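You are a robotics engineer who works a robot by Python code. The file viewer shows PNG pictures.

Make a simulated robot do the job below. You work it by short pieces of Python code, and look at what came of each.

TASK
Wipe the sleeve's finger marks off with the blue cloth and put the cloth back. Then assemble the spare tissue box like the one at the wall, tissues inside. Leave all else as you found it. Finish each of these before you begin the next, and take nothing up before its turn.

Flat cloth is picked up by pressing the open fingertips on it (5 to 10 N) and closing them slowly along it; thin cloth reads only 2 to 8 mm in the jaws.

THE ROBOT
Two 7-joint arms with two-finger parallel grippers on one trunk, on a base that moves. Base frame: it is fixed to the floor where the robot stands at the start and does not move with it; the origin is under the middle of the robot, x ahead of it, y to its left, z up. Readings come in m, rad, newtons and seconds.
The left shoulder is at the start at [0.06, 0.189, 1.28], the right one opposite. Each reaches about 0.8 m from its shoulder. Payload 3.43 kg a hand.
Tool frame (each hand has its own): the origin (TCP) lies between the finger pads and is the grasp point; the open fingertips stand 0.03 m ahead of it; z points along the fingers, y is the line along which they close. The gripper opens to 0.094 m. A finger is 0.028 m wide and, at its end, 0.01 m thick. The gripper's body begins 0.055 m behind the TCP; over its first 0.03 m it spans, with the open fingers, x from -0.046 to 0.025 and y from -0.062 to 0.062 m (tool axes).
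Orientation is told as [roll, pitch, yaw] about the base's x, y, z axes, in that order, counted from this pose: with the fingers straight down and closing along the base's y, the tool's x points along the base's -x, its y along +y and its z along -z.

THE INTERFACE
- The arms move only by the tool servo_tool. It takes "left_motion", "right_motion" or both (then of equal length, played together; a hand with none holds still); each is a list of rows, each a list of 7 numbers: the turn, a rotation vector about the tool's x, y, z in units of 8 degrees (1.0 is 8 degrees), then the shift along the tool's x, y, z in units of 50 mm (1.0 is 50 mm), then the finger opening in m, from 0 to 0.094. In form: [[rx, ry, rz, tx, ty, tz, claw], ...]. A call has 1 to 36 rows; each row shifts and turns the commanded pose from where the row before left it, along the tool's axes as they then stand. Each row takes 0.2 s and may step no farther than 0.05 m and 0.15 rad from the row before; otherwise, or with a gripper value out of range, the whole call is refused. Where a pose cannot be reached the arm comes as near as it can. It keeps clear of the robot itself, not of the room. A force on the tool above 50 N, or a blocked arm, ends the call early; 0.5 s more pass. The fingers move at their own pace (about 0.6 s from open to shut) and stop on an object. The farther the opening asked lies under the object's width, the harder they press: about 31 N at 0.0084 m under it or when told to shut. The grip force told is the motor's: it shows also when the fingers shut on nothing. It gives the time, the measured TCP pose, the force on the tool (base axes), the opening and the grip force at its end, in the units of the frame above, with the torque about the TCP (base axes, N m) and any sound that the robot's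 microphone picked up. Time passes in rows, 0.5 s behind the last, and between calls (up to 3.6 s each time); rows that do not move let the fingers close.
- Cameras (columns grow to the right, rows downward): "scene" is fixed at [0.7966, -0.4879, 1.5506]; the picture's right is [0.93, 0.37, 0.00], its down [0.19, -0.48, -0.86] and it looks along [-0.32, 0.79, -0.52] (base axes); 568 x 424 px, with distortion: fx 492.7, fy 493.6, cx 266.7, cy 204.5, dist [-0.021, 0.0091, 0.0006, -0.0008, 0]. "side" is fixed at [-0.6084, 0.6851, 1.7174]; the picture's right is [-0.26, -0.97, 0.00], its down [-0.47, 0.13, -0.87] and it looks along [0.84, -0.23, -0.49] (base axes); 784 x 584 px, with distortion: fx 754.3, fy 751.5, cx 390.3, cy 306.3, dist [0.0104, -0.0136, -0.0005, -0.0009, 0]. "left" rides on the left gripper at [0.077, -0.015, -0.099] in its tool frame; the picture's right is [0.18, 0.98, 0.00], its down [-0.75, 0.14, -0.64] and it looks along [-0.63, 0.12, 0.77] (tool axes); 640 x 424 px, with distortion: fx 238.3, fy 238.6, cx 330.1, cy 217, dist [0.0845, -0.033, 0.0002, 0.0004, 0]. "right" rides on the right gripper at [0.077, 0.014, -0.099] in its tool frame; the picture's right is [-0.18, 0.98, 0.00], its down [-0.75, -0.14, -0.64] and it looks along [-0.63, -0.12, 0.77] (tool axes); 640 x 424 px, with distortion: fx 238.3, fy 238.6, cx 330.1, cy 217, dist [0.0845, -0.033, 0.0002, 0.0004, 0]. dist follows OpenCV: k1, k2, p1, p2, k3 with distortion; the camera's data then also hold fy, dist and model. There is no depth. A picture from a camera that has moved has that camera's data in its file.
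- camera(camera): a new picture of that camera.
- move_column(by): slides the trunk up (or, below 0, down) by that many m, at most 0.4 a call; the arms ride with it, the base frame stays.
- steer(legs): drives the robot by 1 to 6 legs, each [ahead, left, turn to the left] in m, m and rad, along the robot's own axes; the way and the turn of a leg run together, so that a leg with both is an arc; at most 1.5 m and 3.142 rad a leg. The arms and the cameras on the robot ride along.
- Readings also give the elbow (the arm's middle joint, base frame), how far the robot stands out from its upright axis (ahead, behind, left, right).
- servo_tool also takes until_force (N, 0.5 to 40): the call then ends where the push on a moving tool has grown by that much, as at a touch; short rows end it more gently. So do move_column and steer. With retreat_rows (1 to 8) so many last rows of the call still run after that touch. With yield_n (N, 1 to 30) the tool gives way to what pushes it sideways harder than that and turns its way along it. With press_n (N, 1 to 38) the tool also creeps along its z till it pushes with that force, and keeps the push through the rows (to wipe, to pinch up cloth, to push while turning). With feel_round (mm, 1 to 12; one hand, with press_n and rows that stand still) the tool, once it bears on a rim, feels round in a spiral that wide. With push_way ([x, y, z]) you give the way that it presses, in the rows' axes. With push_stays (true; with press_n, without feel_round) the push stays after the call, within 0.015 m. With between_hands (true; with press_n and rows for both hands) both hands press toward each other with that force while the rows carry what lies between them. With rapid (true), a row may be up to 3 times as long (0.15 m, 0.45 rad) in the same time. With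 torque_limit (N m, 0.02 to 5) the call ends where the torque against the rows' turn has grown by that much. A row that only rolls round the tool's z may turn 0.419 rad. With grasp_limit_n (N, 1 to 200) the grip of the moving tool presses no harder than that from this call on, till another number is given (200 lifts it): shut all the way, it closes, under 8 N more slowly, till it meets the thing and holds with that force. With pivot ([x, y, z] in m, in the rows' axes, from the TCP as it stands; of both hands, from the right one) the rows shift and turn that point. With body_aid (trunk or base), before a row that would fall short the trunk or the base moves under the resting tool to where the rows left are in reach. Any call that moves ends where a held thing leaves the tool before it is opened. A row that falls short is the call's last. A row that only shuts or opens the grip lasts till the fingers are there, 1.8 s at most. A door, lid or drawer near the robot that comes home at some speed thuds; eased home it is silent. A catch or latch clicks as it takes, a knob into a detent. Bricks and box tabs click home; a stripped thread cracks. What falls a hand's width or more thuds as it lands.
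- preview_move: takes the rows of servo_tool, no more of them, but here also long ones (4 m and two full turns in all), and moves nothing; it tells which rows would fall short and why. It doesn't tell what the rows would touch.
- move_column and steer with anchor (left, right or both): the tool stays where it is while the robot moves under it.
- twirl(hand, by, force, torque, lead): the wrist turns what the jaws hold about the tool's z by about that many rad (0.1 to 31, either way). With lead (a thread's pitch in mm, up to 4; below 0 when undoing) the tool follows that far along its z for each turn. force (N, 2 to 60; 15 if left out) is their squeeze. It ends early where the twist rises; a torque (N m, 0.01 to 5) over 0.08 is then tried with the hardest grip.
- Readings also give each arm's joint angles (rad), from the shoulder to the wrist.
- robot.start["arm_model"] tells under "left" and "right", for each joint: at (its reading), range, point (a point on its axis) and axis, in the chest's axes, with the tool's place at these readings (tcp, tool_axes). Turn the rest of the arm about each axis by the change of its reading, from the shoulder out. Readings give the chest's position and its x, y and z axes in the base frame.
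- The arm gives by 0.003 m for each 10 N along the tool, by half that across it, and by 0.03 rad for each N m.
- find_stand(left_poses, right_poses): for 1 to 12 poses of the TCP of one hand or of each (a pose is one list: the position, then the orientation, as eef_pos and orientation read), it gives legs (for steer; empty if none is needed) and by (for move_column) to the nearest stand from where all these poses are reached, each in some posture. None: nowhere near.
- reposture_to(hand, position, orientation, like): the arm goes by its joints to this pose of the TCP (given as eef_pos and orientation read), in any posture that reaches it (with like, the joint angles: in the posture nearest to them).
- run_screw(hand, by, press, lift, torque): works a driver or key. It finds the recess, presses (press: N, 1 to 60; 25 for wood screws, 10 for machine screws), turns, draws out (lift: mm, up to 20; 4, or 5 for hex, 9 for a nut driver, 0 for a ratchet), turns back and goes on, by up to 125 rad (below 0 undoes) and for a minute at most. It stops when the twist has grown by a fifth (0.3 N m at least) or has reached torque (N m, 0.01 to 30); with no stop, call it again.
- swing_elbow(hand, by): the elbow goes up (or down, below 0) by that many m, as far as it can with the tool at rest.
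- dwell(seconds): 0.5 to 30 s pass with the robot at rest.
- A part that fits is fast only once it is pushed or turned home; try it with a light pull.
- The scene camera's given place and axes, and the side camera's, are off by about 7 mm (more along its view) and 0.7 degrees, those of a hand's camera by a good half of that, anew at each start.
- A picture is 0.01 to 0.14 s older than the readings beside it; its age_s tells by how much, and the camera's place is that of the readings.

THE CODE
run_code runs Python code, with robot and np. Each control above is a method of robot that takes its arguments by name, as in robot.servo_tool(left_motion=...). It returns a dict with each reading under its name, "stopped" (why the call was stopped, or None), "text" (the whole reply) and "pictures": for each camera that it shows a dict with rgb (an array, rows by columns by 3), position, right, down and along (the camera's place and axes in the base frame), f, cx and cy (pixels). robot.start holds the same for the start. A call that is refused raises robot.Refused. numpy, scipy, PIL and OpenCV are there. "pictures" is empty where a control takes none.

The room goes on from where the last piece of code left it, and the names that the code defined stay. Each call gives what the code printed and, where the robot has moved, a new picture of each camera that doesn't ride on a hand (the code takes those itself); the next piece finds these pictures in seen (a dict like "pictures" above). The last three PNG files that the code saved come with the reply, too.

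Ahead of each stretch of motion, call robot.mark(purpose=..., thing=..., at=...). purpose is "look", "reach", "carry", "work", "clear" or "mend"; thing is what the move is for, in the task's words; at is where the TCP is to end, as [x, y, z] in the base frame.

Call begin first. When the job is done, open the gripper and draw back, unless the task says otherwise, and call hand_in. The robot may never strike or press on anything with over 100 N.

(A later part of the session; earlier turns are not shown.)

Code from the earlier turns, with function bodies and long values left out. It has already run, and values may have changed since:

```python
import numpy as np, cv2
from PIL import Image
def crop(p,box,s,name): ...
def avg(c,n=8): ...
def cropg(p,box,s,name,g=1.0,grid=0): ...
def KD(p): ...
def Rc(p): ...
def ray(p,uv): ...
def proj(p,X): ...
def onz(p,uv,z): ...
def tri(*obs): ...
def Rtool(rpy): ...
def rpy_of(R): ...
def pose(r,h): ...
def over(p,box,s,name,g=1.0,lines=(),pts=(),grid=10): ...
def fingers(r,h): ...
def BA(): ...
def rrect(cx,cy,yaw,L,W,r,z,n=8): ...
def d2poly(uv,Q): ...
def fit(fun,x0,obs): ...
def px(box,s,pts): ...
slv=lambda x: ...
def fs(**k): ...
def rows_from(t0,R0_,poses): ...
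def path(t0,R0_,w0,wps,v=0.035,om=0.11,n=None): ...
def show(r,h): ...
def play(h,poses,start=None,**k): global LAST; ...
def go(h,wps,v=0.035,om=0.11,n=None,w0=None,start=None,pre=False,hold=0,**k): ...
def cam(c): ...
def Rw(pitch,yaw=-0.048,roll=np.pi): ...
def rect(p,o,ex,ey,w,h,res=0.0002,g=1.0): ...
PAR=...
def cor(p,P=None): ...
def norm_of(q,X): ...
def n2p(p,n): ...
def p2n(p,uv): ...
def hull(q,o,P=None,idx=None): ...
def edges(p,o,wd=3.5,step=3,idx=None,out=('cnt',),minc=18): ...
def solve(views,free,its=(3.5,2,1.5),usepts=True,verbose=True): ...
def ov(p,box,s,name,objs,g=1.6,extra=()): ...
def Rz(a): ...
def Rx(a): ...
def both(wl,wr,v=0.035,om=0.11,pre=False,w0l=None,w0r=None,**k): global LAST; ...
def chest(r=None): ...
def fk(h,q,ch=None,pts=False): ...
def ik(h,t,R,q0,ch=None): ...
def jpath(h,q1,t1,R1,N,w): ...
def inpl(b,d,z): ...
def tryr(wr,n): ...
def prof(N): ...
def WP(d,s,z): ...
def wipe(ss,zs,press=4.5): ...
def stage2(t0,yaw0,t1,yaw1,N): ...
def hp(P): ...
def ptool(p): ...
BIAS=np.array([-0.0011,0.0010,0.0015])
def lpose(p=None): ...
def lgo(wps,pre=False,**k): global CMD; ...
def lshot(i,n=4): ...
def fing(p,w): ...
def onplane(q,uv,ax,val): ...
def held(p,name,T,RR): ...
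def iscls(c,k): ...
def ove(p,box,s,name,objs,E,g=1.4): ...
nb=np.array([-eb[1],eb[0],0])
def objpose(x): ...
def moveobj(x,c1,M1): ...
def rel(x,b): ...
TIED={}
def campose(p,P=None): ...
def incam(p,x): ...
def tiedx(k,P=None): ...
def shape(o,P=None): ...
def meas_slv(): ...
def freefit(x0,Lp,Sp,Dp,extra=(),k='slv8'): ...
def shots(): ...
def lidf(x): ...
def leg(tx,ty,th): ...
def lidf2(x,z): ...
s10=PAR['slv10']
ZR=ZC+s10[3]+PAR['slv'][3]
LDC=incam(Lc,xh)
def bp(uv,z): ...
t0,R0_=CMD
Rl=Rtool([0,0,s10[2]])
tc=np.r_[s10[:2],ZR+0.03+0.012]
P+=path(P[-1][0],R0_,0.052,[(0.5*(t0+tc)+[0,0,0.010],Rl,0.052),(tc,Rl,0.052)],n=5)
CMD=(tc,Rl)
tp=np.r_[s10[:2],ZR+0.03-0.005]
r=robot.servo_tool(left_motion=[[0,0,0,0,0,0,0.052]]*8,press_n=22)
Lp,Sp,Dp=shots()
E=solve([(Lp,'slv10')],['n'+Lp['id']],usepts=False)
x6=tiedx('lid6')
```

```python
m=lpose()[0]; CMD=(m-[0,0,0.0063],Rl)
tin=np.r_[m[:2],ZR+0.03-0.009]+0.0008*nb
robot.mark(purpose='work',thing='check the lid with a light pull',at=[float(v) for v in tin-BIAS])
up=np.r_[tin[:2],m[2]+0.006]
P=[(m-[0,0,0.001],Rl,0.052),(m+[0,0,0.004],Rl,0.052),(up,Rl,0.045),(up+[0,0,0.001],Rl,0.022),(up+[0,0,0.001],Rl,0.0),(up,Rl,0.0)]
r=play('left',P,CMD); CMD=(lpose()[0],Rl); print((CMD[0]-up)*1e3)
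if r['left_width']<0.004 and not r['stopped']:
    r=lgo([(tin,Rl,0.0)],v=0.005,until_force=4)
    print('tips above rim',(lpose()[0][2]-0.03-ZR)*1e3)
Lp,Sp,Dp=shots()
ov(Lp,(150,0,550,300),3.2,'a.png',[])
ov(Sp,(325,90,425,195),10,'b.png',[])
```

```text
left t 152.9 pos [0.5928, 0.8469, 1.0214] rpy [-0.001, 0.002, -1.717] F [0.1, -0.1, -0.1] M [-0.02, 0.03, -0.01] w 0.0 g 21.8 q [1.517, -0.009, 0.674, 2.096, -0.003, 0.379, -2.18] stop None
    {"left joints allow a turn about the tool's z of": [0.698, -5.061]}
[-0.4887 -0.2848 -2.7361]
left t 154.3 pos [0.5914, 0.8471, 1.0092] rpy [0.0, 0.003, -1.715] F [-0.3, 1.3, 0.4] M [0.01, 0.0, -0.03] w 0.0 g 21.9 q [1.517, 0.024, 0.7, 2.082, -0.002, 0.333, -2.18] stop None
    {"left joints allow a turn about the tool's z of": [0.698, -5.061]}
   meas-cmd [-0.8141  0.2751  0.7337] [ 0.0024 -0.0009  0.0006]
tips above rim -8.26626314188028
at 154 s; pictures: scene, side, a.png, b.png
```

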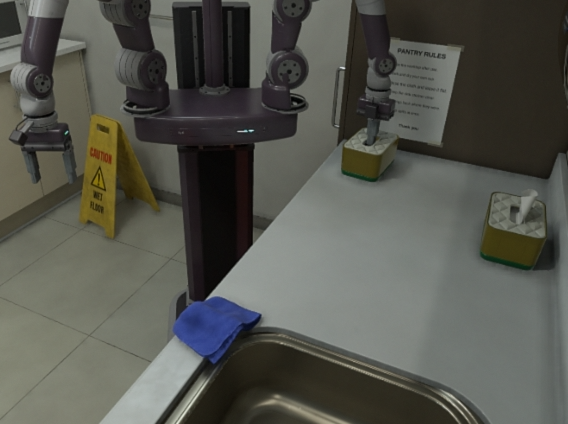

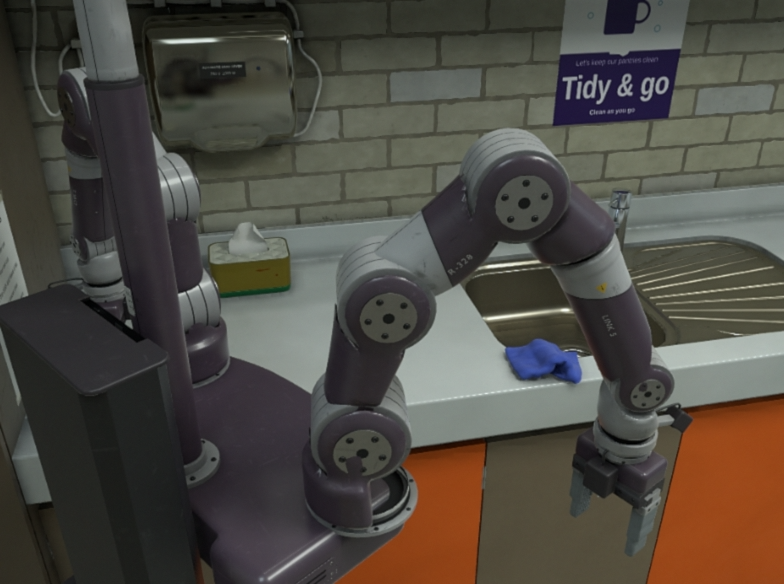

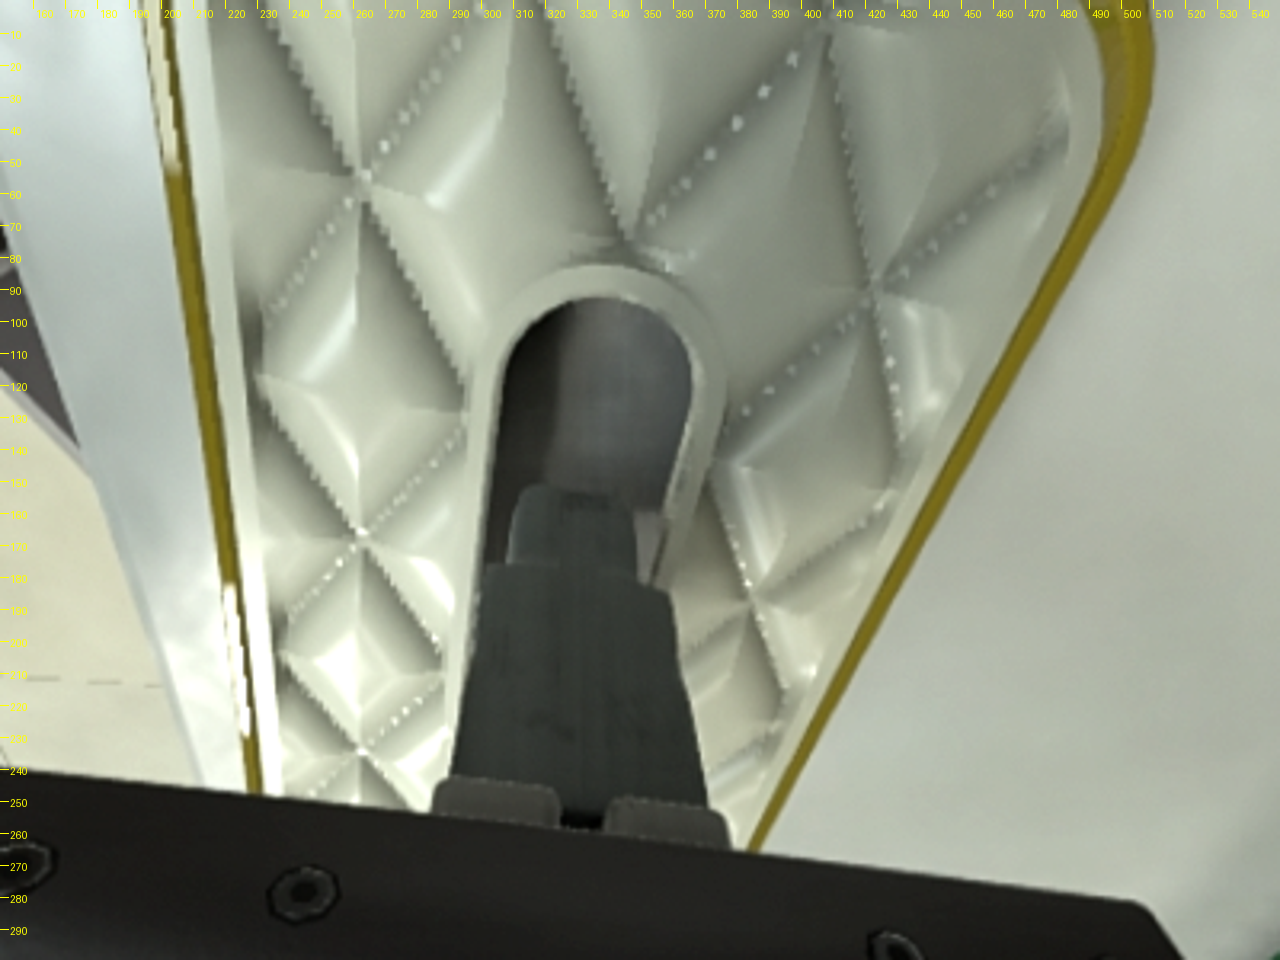

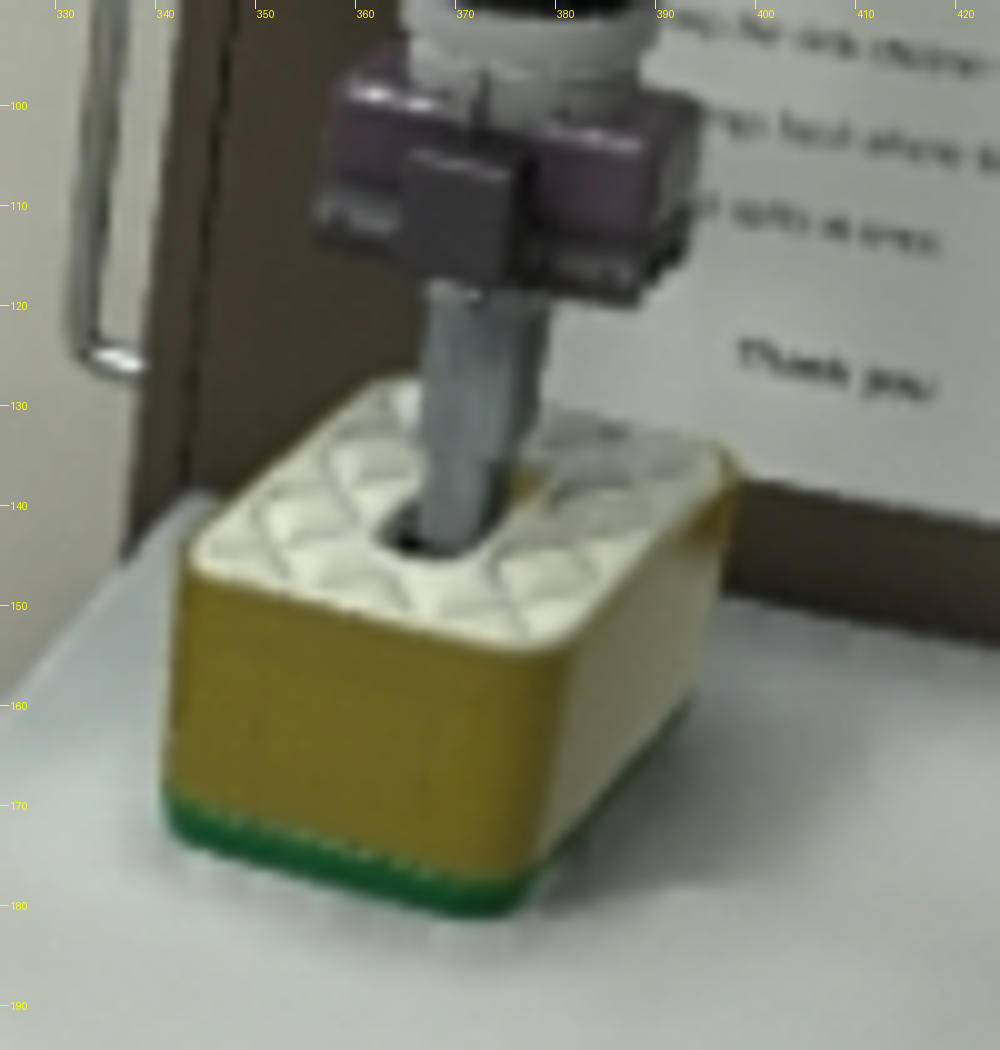

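```python
Lb=Lp; Sb=Sp
t0=CMD[0].copy(); W=0.017
P=[(t0,Rl,0.013),(t0,Rl,W),(t0,Rl,W),(t0+[0,0,0.001],Rl,W),(t0+[0,0,0.002],Rl,W),(t0+[0,0,0.003],Rl,W),(t0+[0,0,0.004],Rl,W)]
P+=[P[-1]]*3
r=play('left',P,CMD); CMD=(P[-1][0],Rl)
print('tips above rim',(lpose()[0][2]-0.03-ZR)*1e3)
Lp,Sp,Dp=shots()
ov(Lp,(150,0,550,300),3.2,'a.png',[])
ov(Sp,(325,90,425,195),10,'b.png',[])
```

```text
left t 161.5 pos [0.5941, 0.8488, 1.0115] rpy [0.001, 0.001, -1.717] F [0.6, 0.6, -2.8] M [0.02, -0.02, 0.0] w 0.0111 g 0.1 q [1.517, 0.019, 0.695, 2.084, -0.003, 0.344, -2.18] stop None
    {'left_mean force': [-0.12, 0.05, -2.74], 'right_mean force': [0.0, -0.06, 0.03], "left joints allow a turn about the tool's z of": [0.698, -5.061]}
tips above rim -5.961008003411039
at 162 s; pictures: scene, side, a.png, b.png
```

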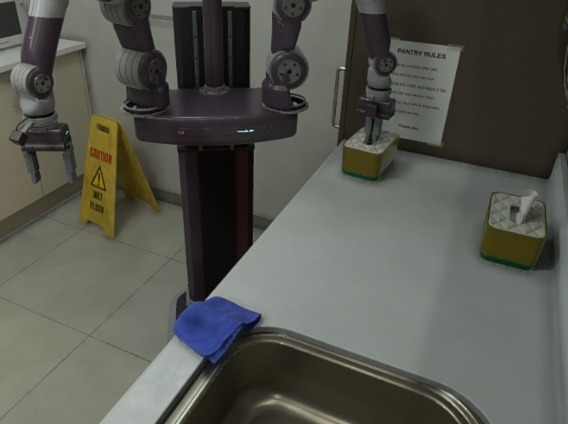

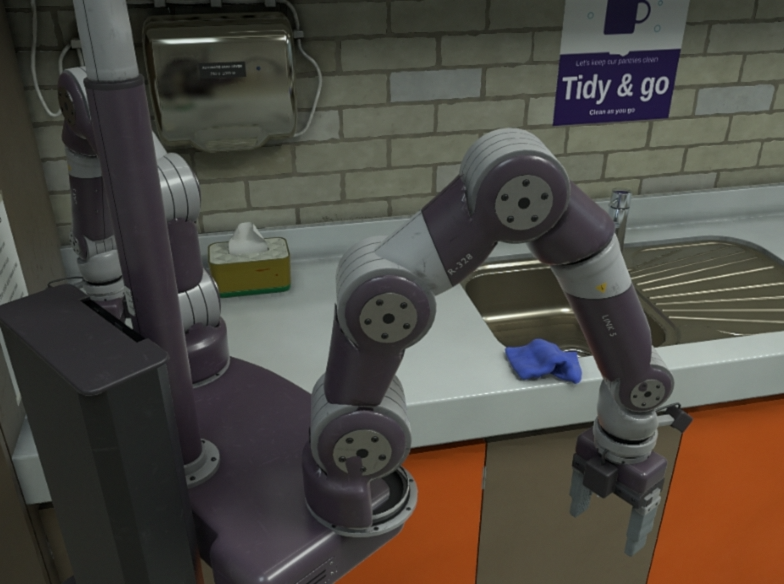

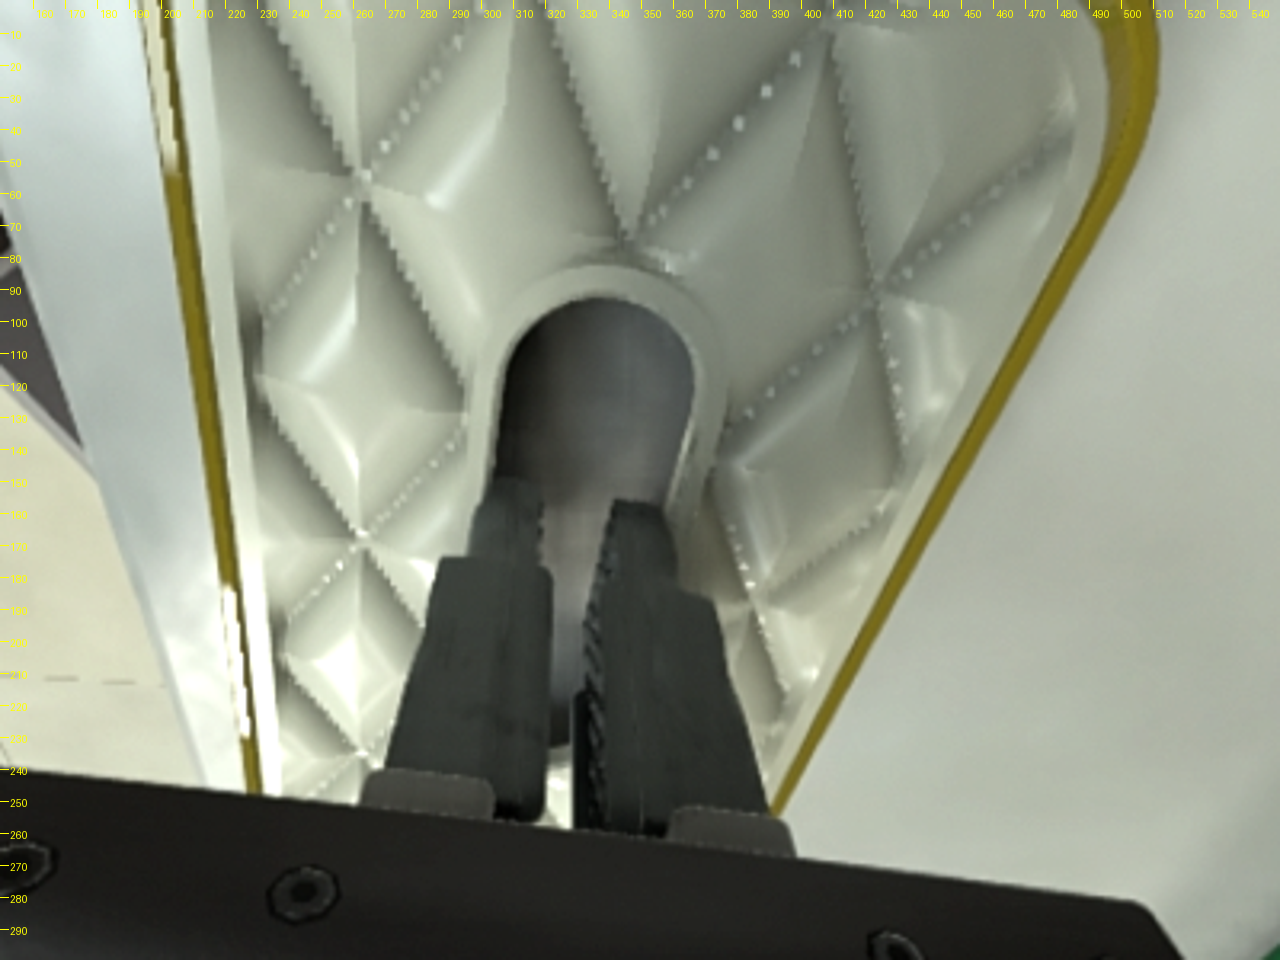

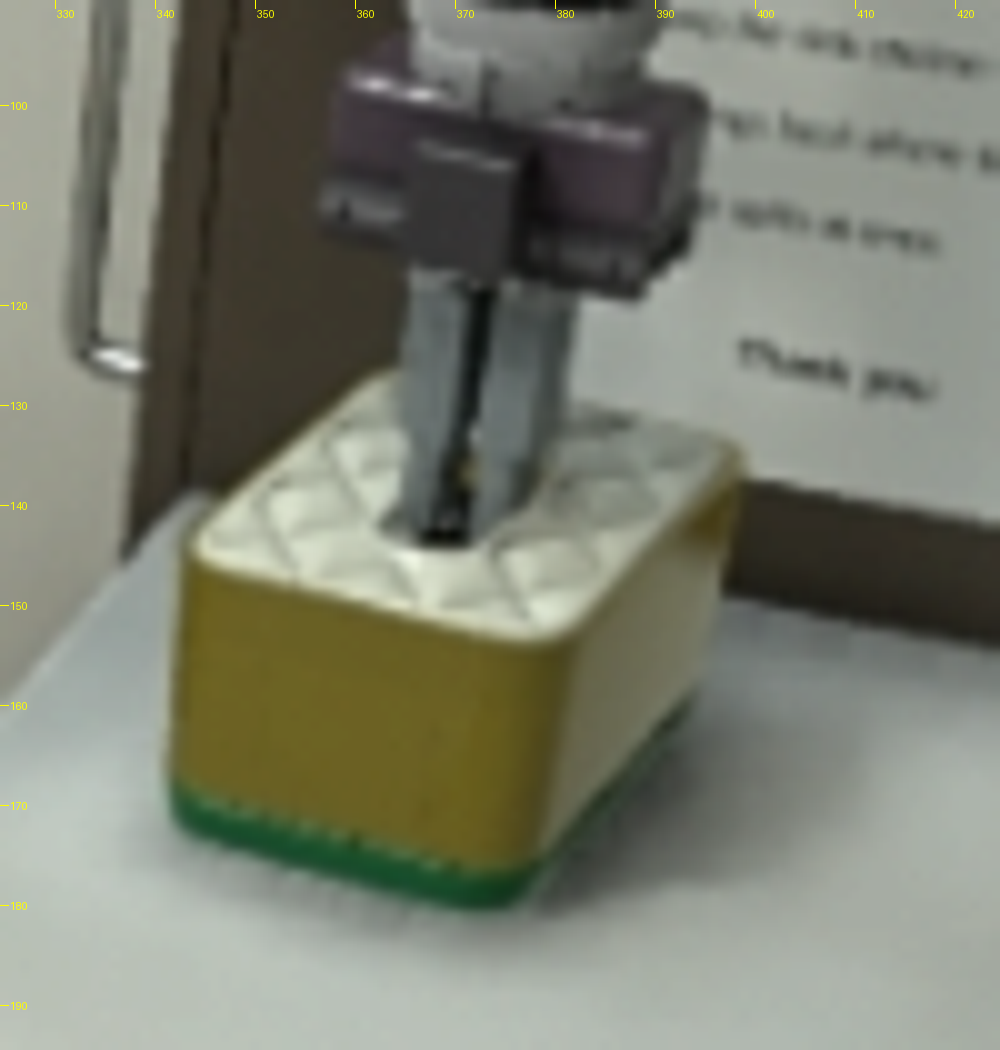

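```python
t1=CMD[0].copy(); td=t1-[0,0,0.0048]
tend=np.array([0.53,0.79,1.11])
print(robot.preview_move(left_motion=rows_from(t1,Rl,path(t1,Rl,0.0,[(td+[0,0,0.04],Rl,0.0),(tend,Rl,0.07)],v=0.02)))['text'])
P=[(t1-[0,0,0.0015],Rl,W),(t1-[0,0,0.0032],Rl,W),(td,Rl,W),(td,Rl,W),(td,Rl,W)]
r=play('left',P,CMD); CMD=(td,Rl)
if not r['stopped'] and r['left_mean force'][2]>-1:
    robot.mark(purpose='clear',thing='assembled tissue box',at=[float(v) for v in tend-BIAS])
    r=play('left',[(td,Rl,0.0)],CMD)
    if r['left_width']<0.006 and not r['stopped']:
        r=lgo([(td+[0,0,0.035],Rl,0.0),(tend,Rl,0.07)],v=0.02)
Lp,Sp,Dp=shots()
ov(Lp,(0,0,640,424),2,'a.png',[])
ov(Sp,(320,90,568,290),5,'b.png',[])
```

```text
every row is in reach
left t 162.6 pos [0.5922, 0.8469, 1.0089] rpy [0.001, 0.001, -1.717] F [-0.7, -0.1, -0.7] M [0.01, 0.0, 0.01] w 0.0111 g 0.0 q [1.515, 0.026, 0.7, 2.08, -0.003, 0.333, -2.178] stop None
    {'left_mean force': [0.56, 0.4, -1.37], 'right_mean force': [0.03, 0.0, 0.56], "left joints allow a turn about the tool's z of": [0.698, -5.061]}
at 163 s; pictures: scene, side, a.png, b.png
```

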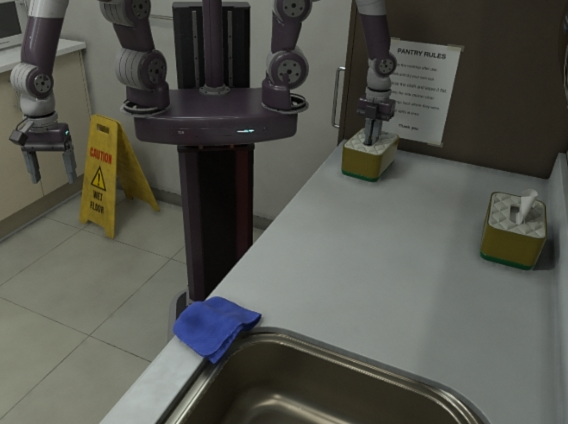

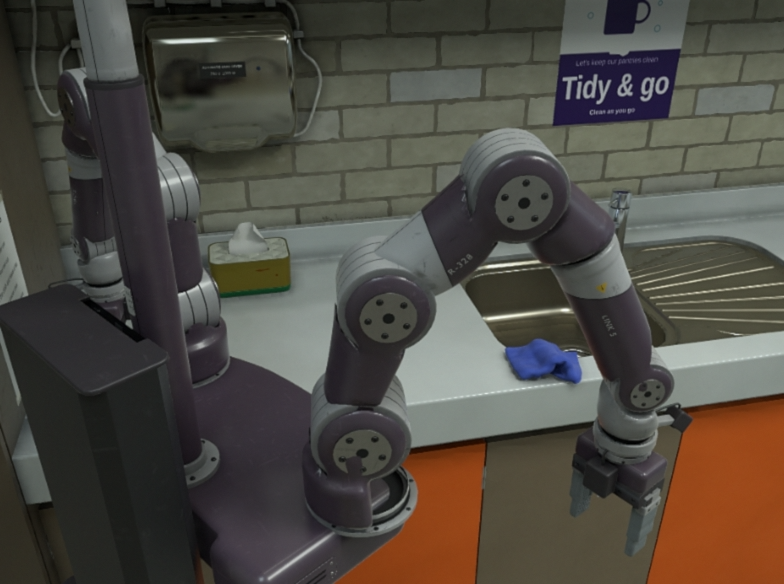

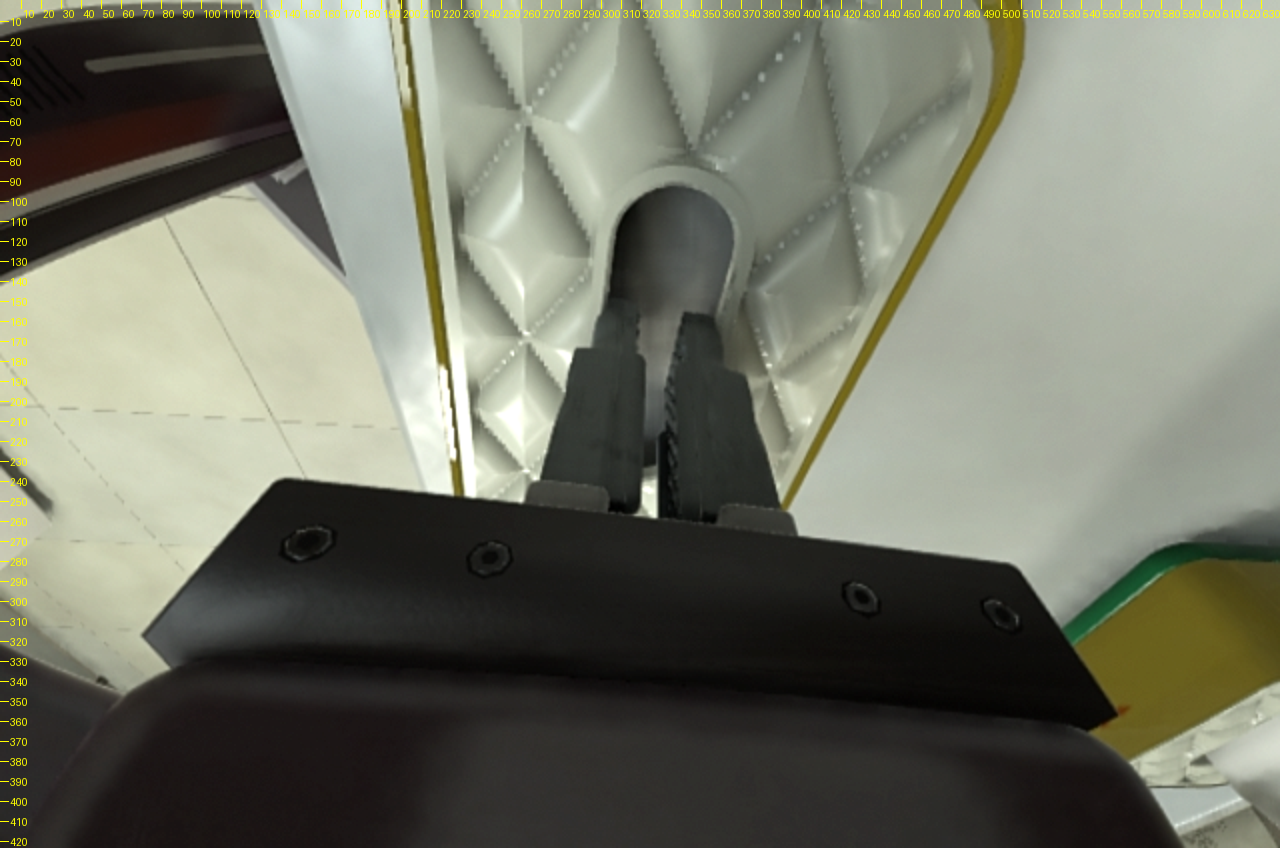

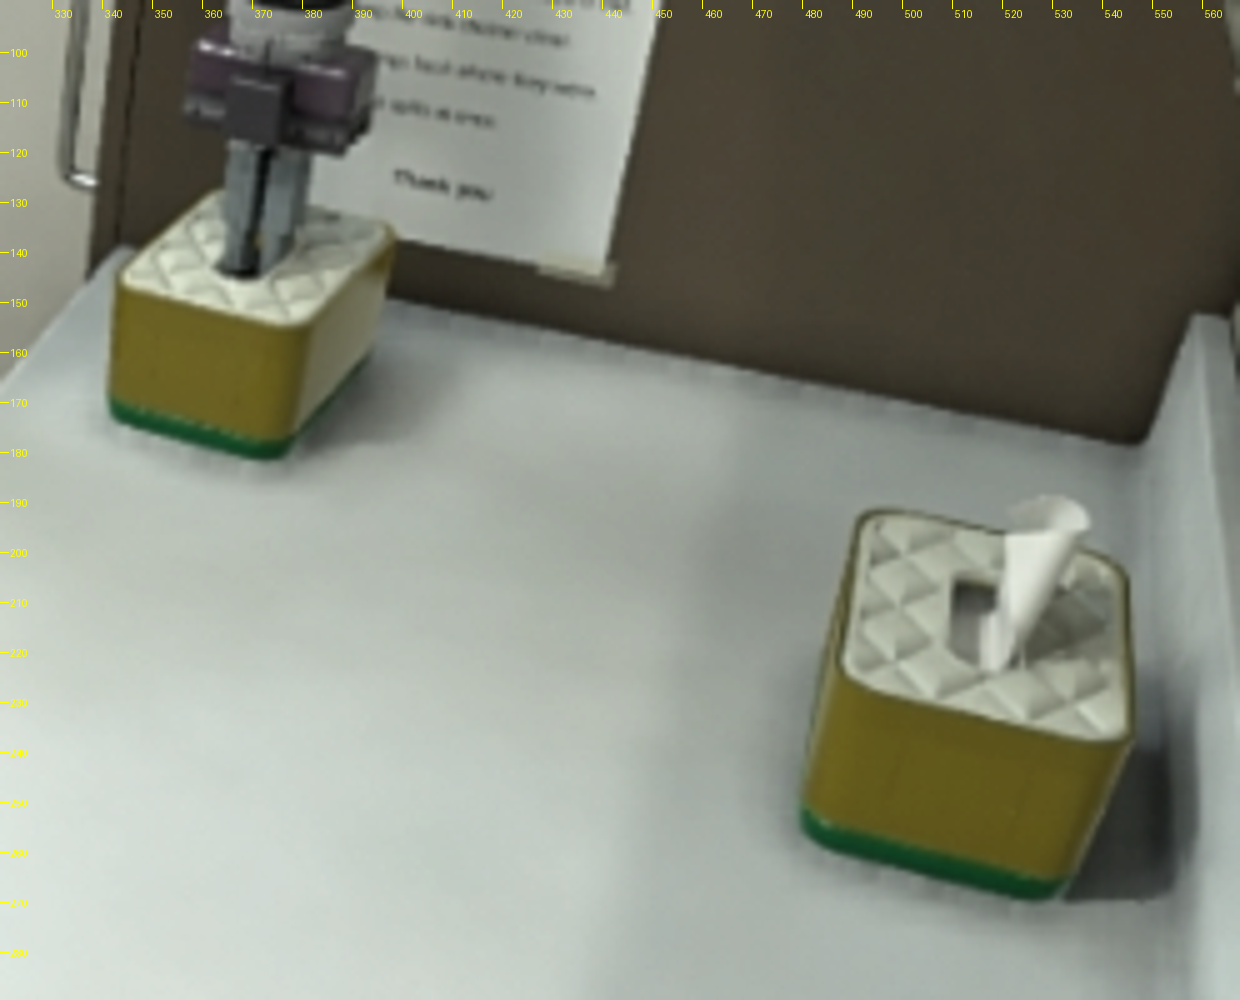

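```python
robot.mark(purpose='clear',thing='assembled tissue box',at=[float(v) for v in tend-BIAS])
r=play('left',[(td,Rl,0.0)],CMD)
if r['left_width']<0.006:
    r=lgo([(td+[0,0,0.035],Rl,0.0),(tend,Rl,0.07)],v=0.02)
Lp,Sp,Dp=shots()
ov(Lp,(0,0,640,424),2,'a.png',[])
ov(Sp,(320,90,568,290),5,'b.png',[])
s0=robot.start['pictures']['scene']['rgb']
Image.fromarray(np.hstack([s0,np.clip(Sp['rgb'],0,255).astype(np.uint8)])).resize((1704,636),Image.LANCZOS).save('c.png')
```

```text
left t 163.2 pos [0.5926, 0.8468, 1.0091] rpy [0.001, 0.001, -1.717] F [-0.2, 0.2, -0.5] M [0.0, 0.0, -0.01] w 0.0001 g 15.7 q [1.515, 0.028, 0.7, 2.079, -0.003, 0.335, -2.176] stop None
    {'left_mean force': [-0.07, 0.25, 0.19], 'right_mean force': [-0.23, -0.06, 0.09], "left joints allow a turn about the tool's z of": [0.698, -5.061]}
left t 165.7 pos [0.5294, 0.791, 1.1101] rpy [0.001, 0.006, -1.716] F [-0.1, 0.0, -0.1] M [0.01, 0.01, 0.03] w 0.0698 g 0.1 q [1.386, -0.332, 0.377, 2.477, -0.007, 0.616, -2.046] stop None
    {"left joints allow a turn about the tool's z of": [0.873, -5.061]}
   meas-cmd [-1.9468  0.947   0.4791] [ 0.0052 -0.0025  0.0015]
at 166 s; pictures: scene, side, a.png, b.png, c.png
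```

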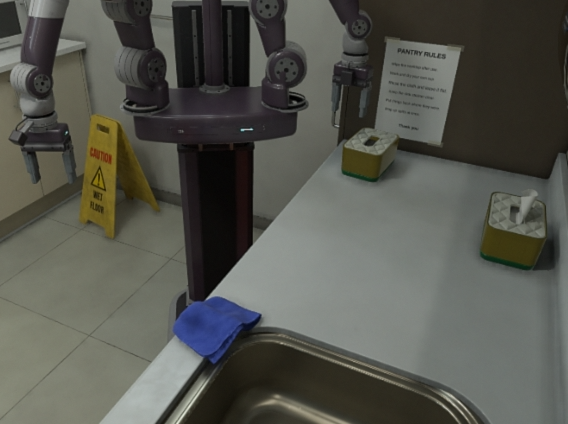

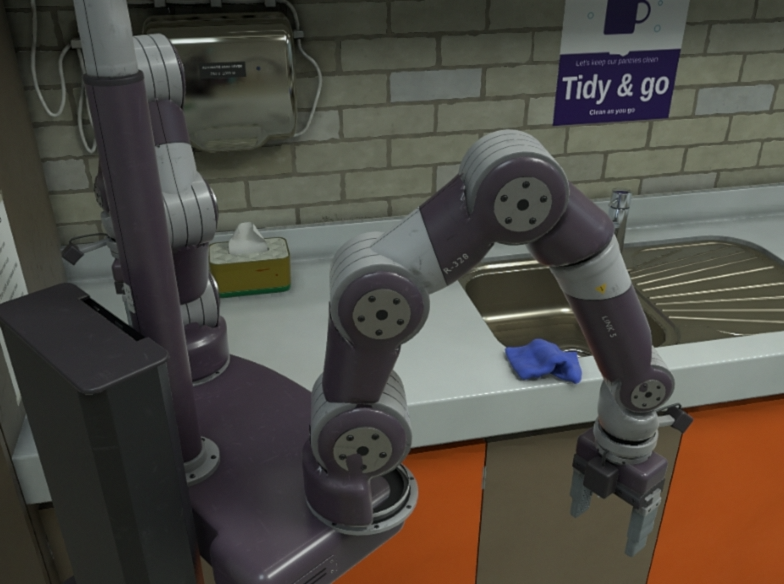

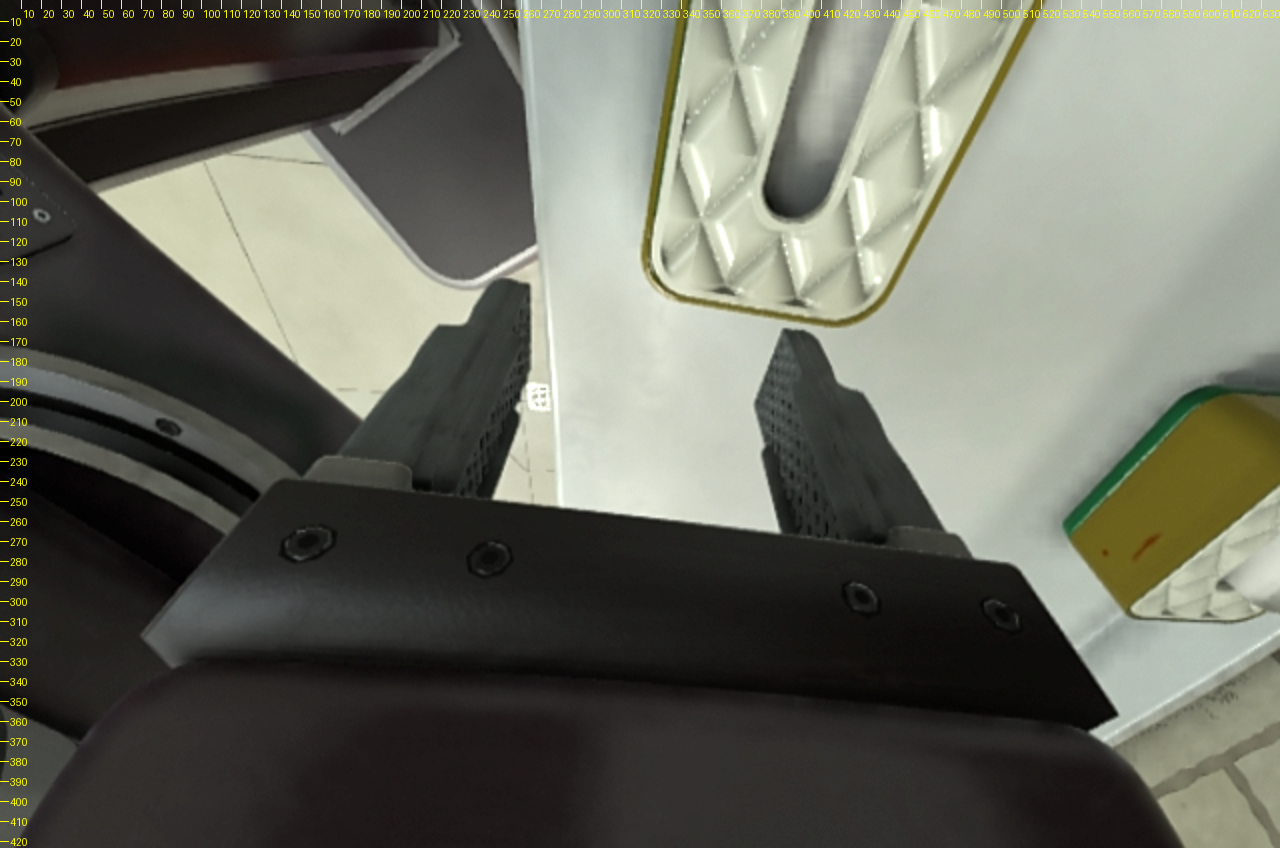

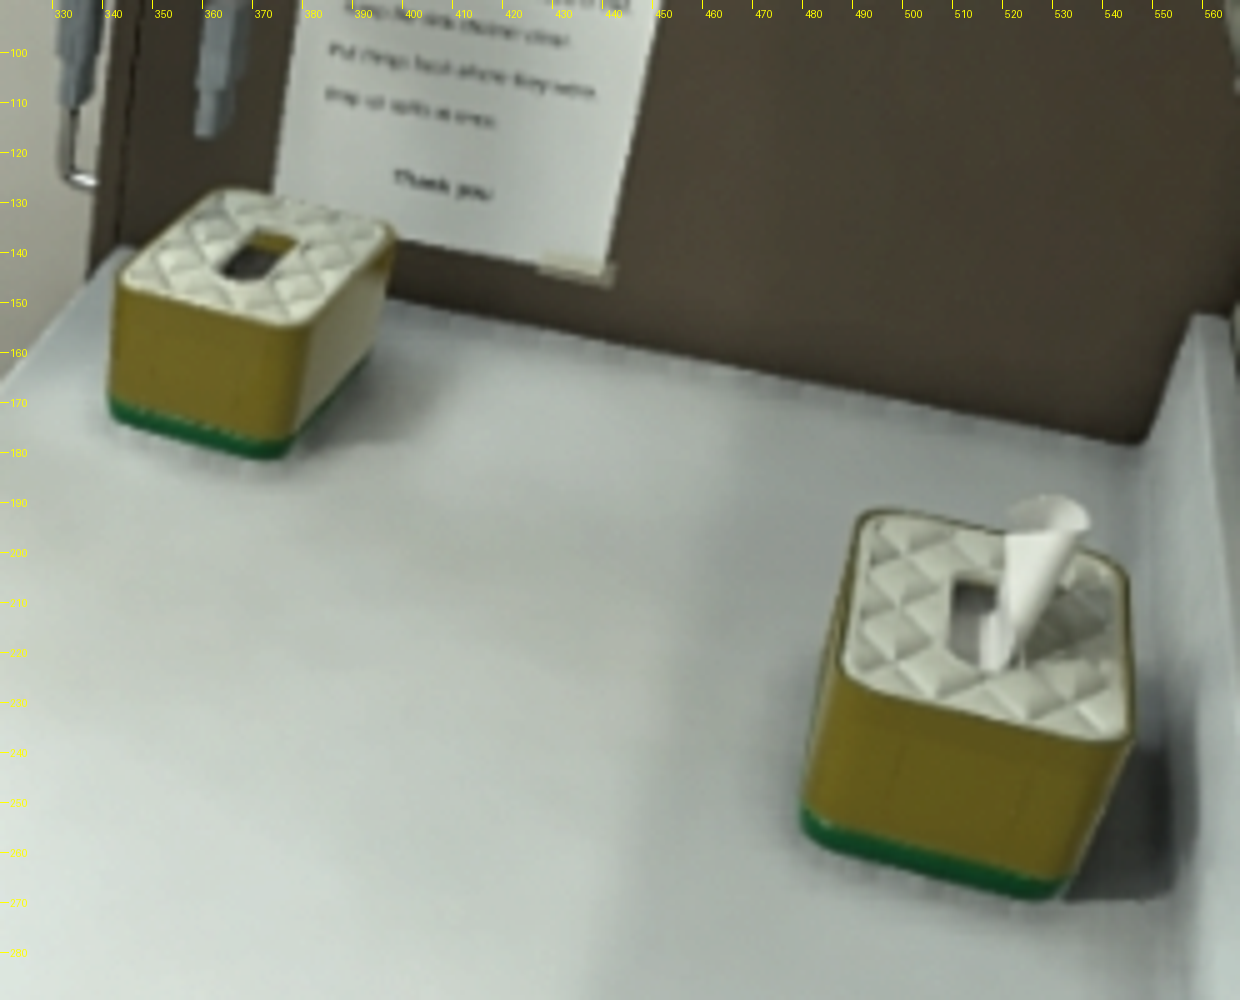

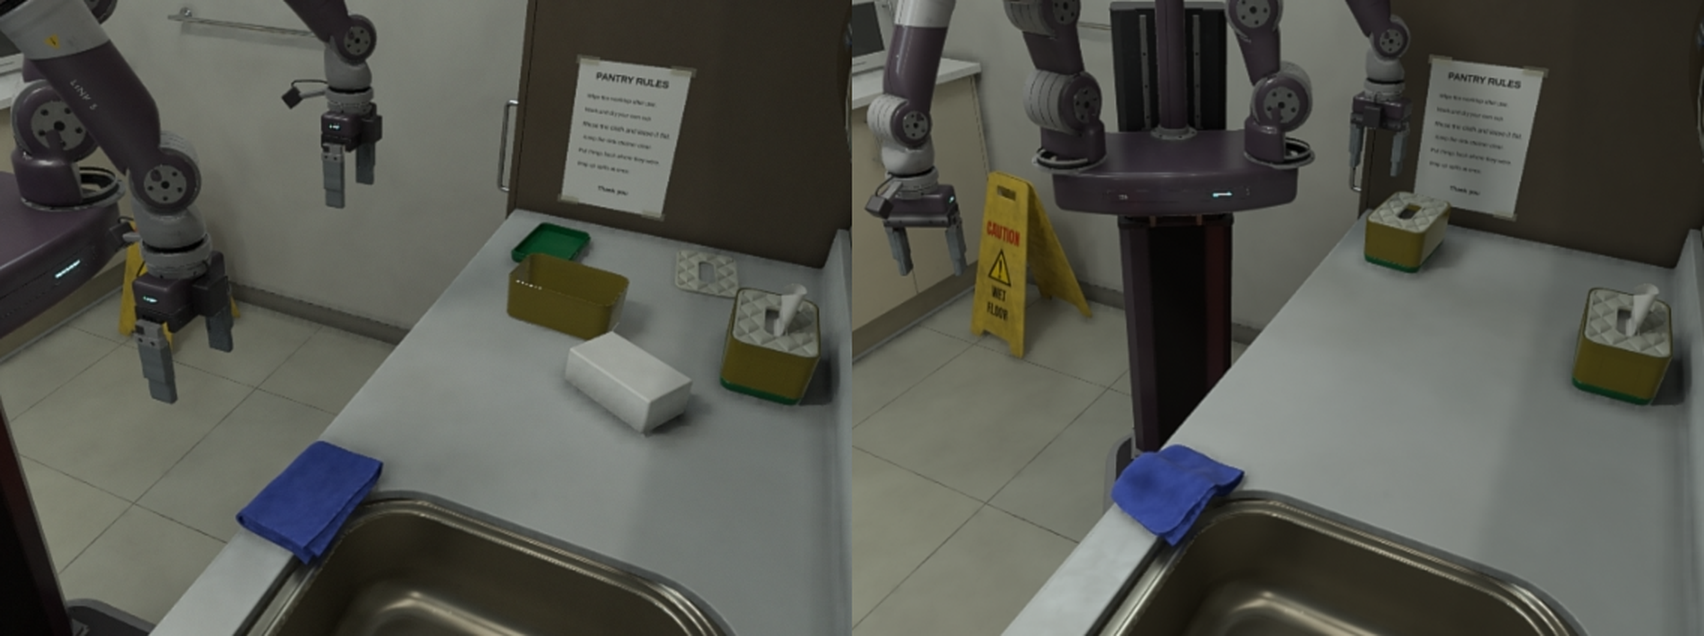

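Request:
hand_in()

```text
Handed in.
```

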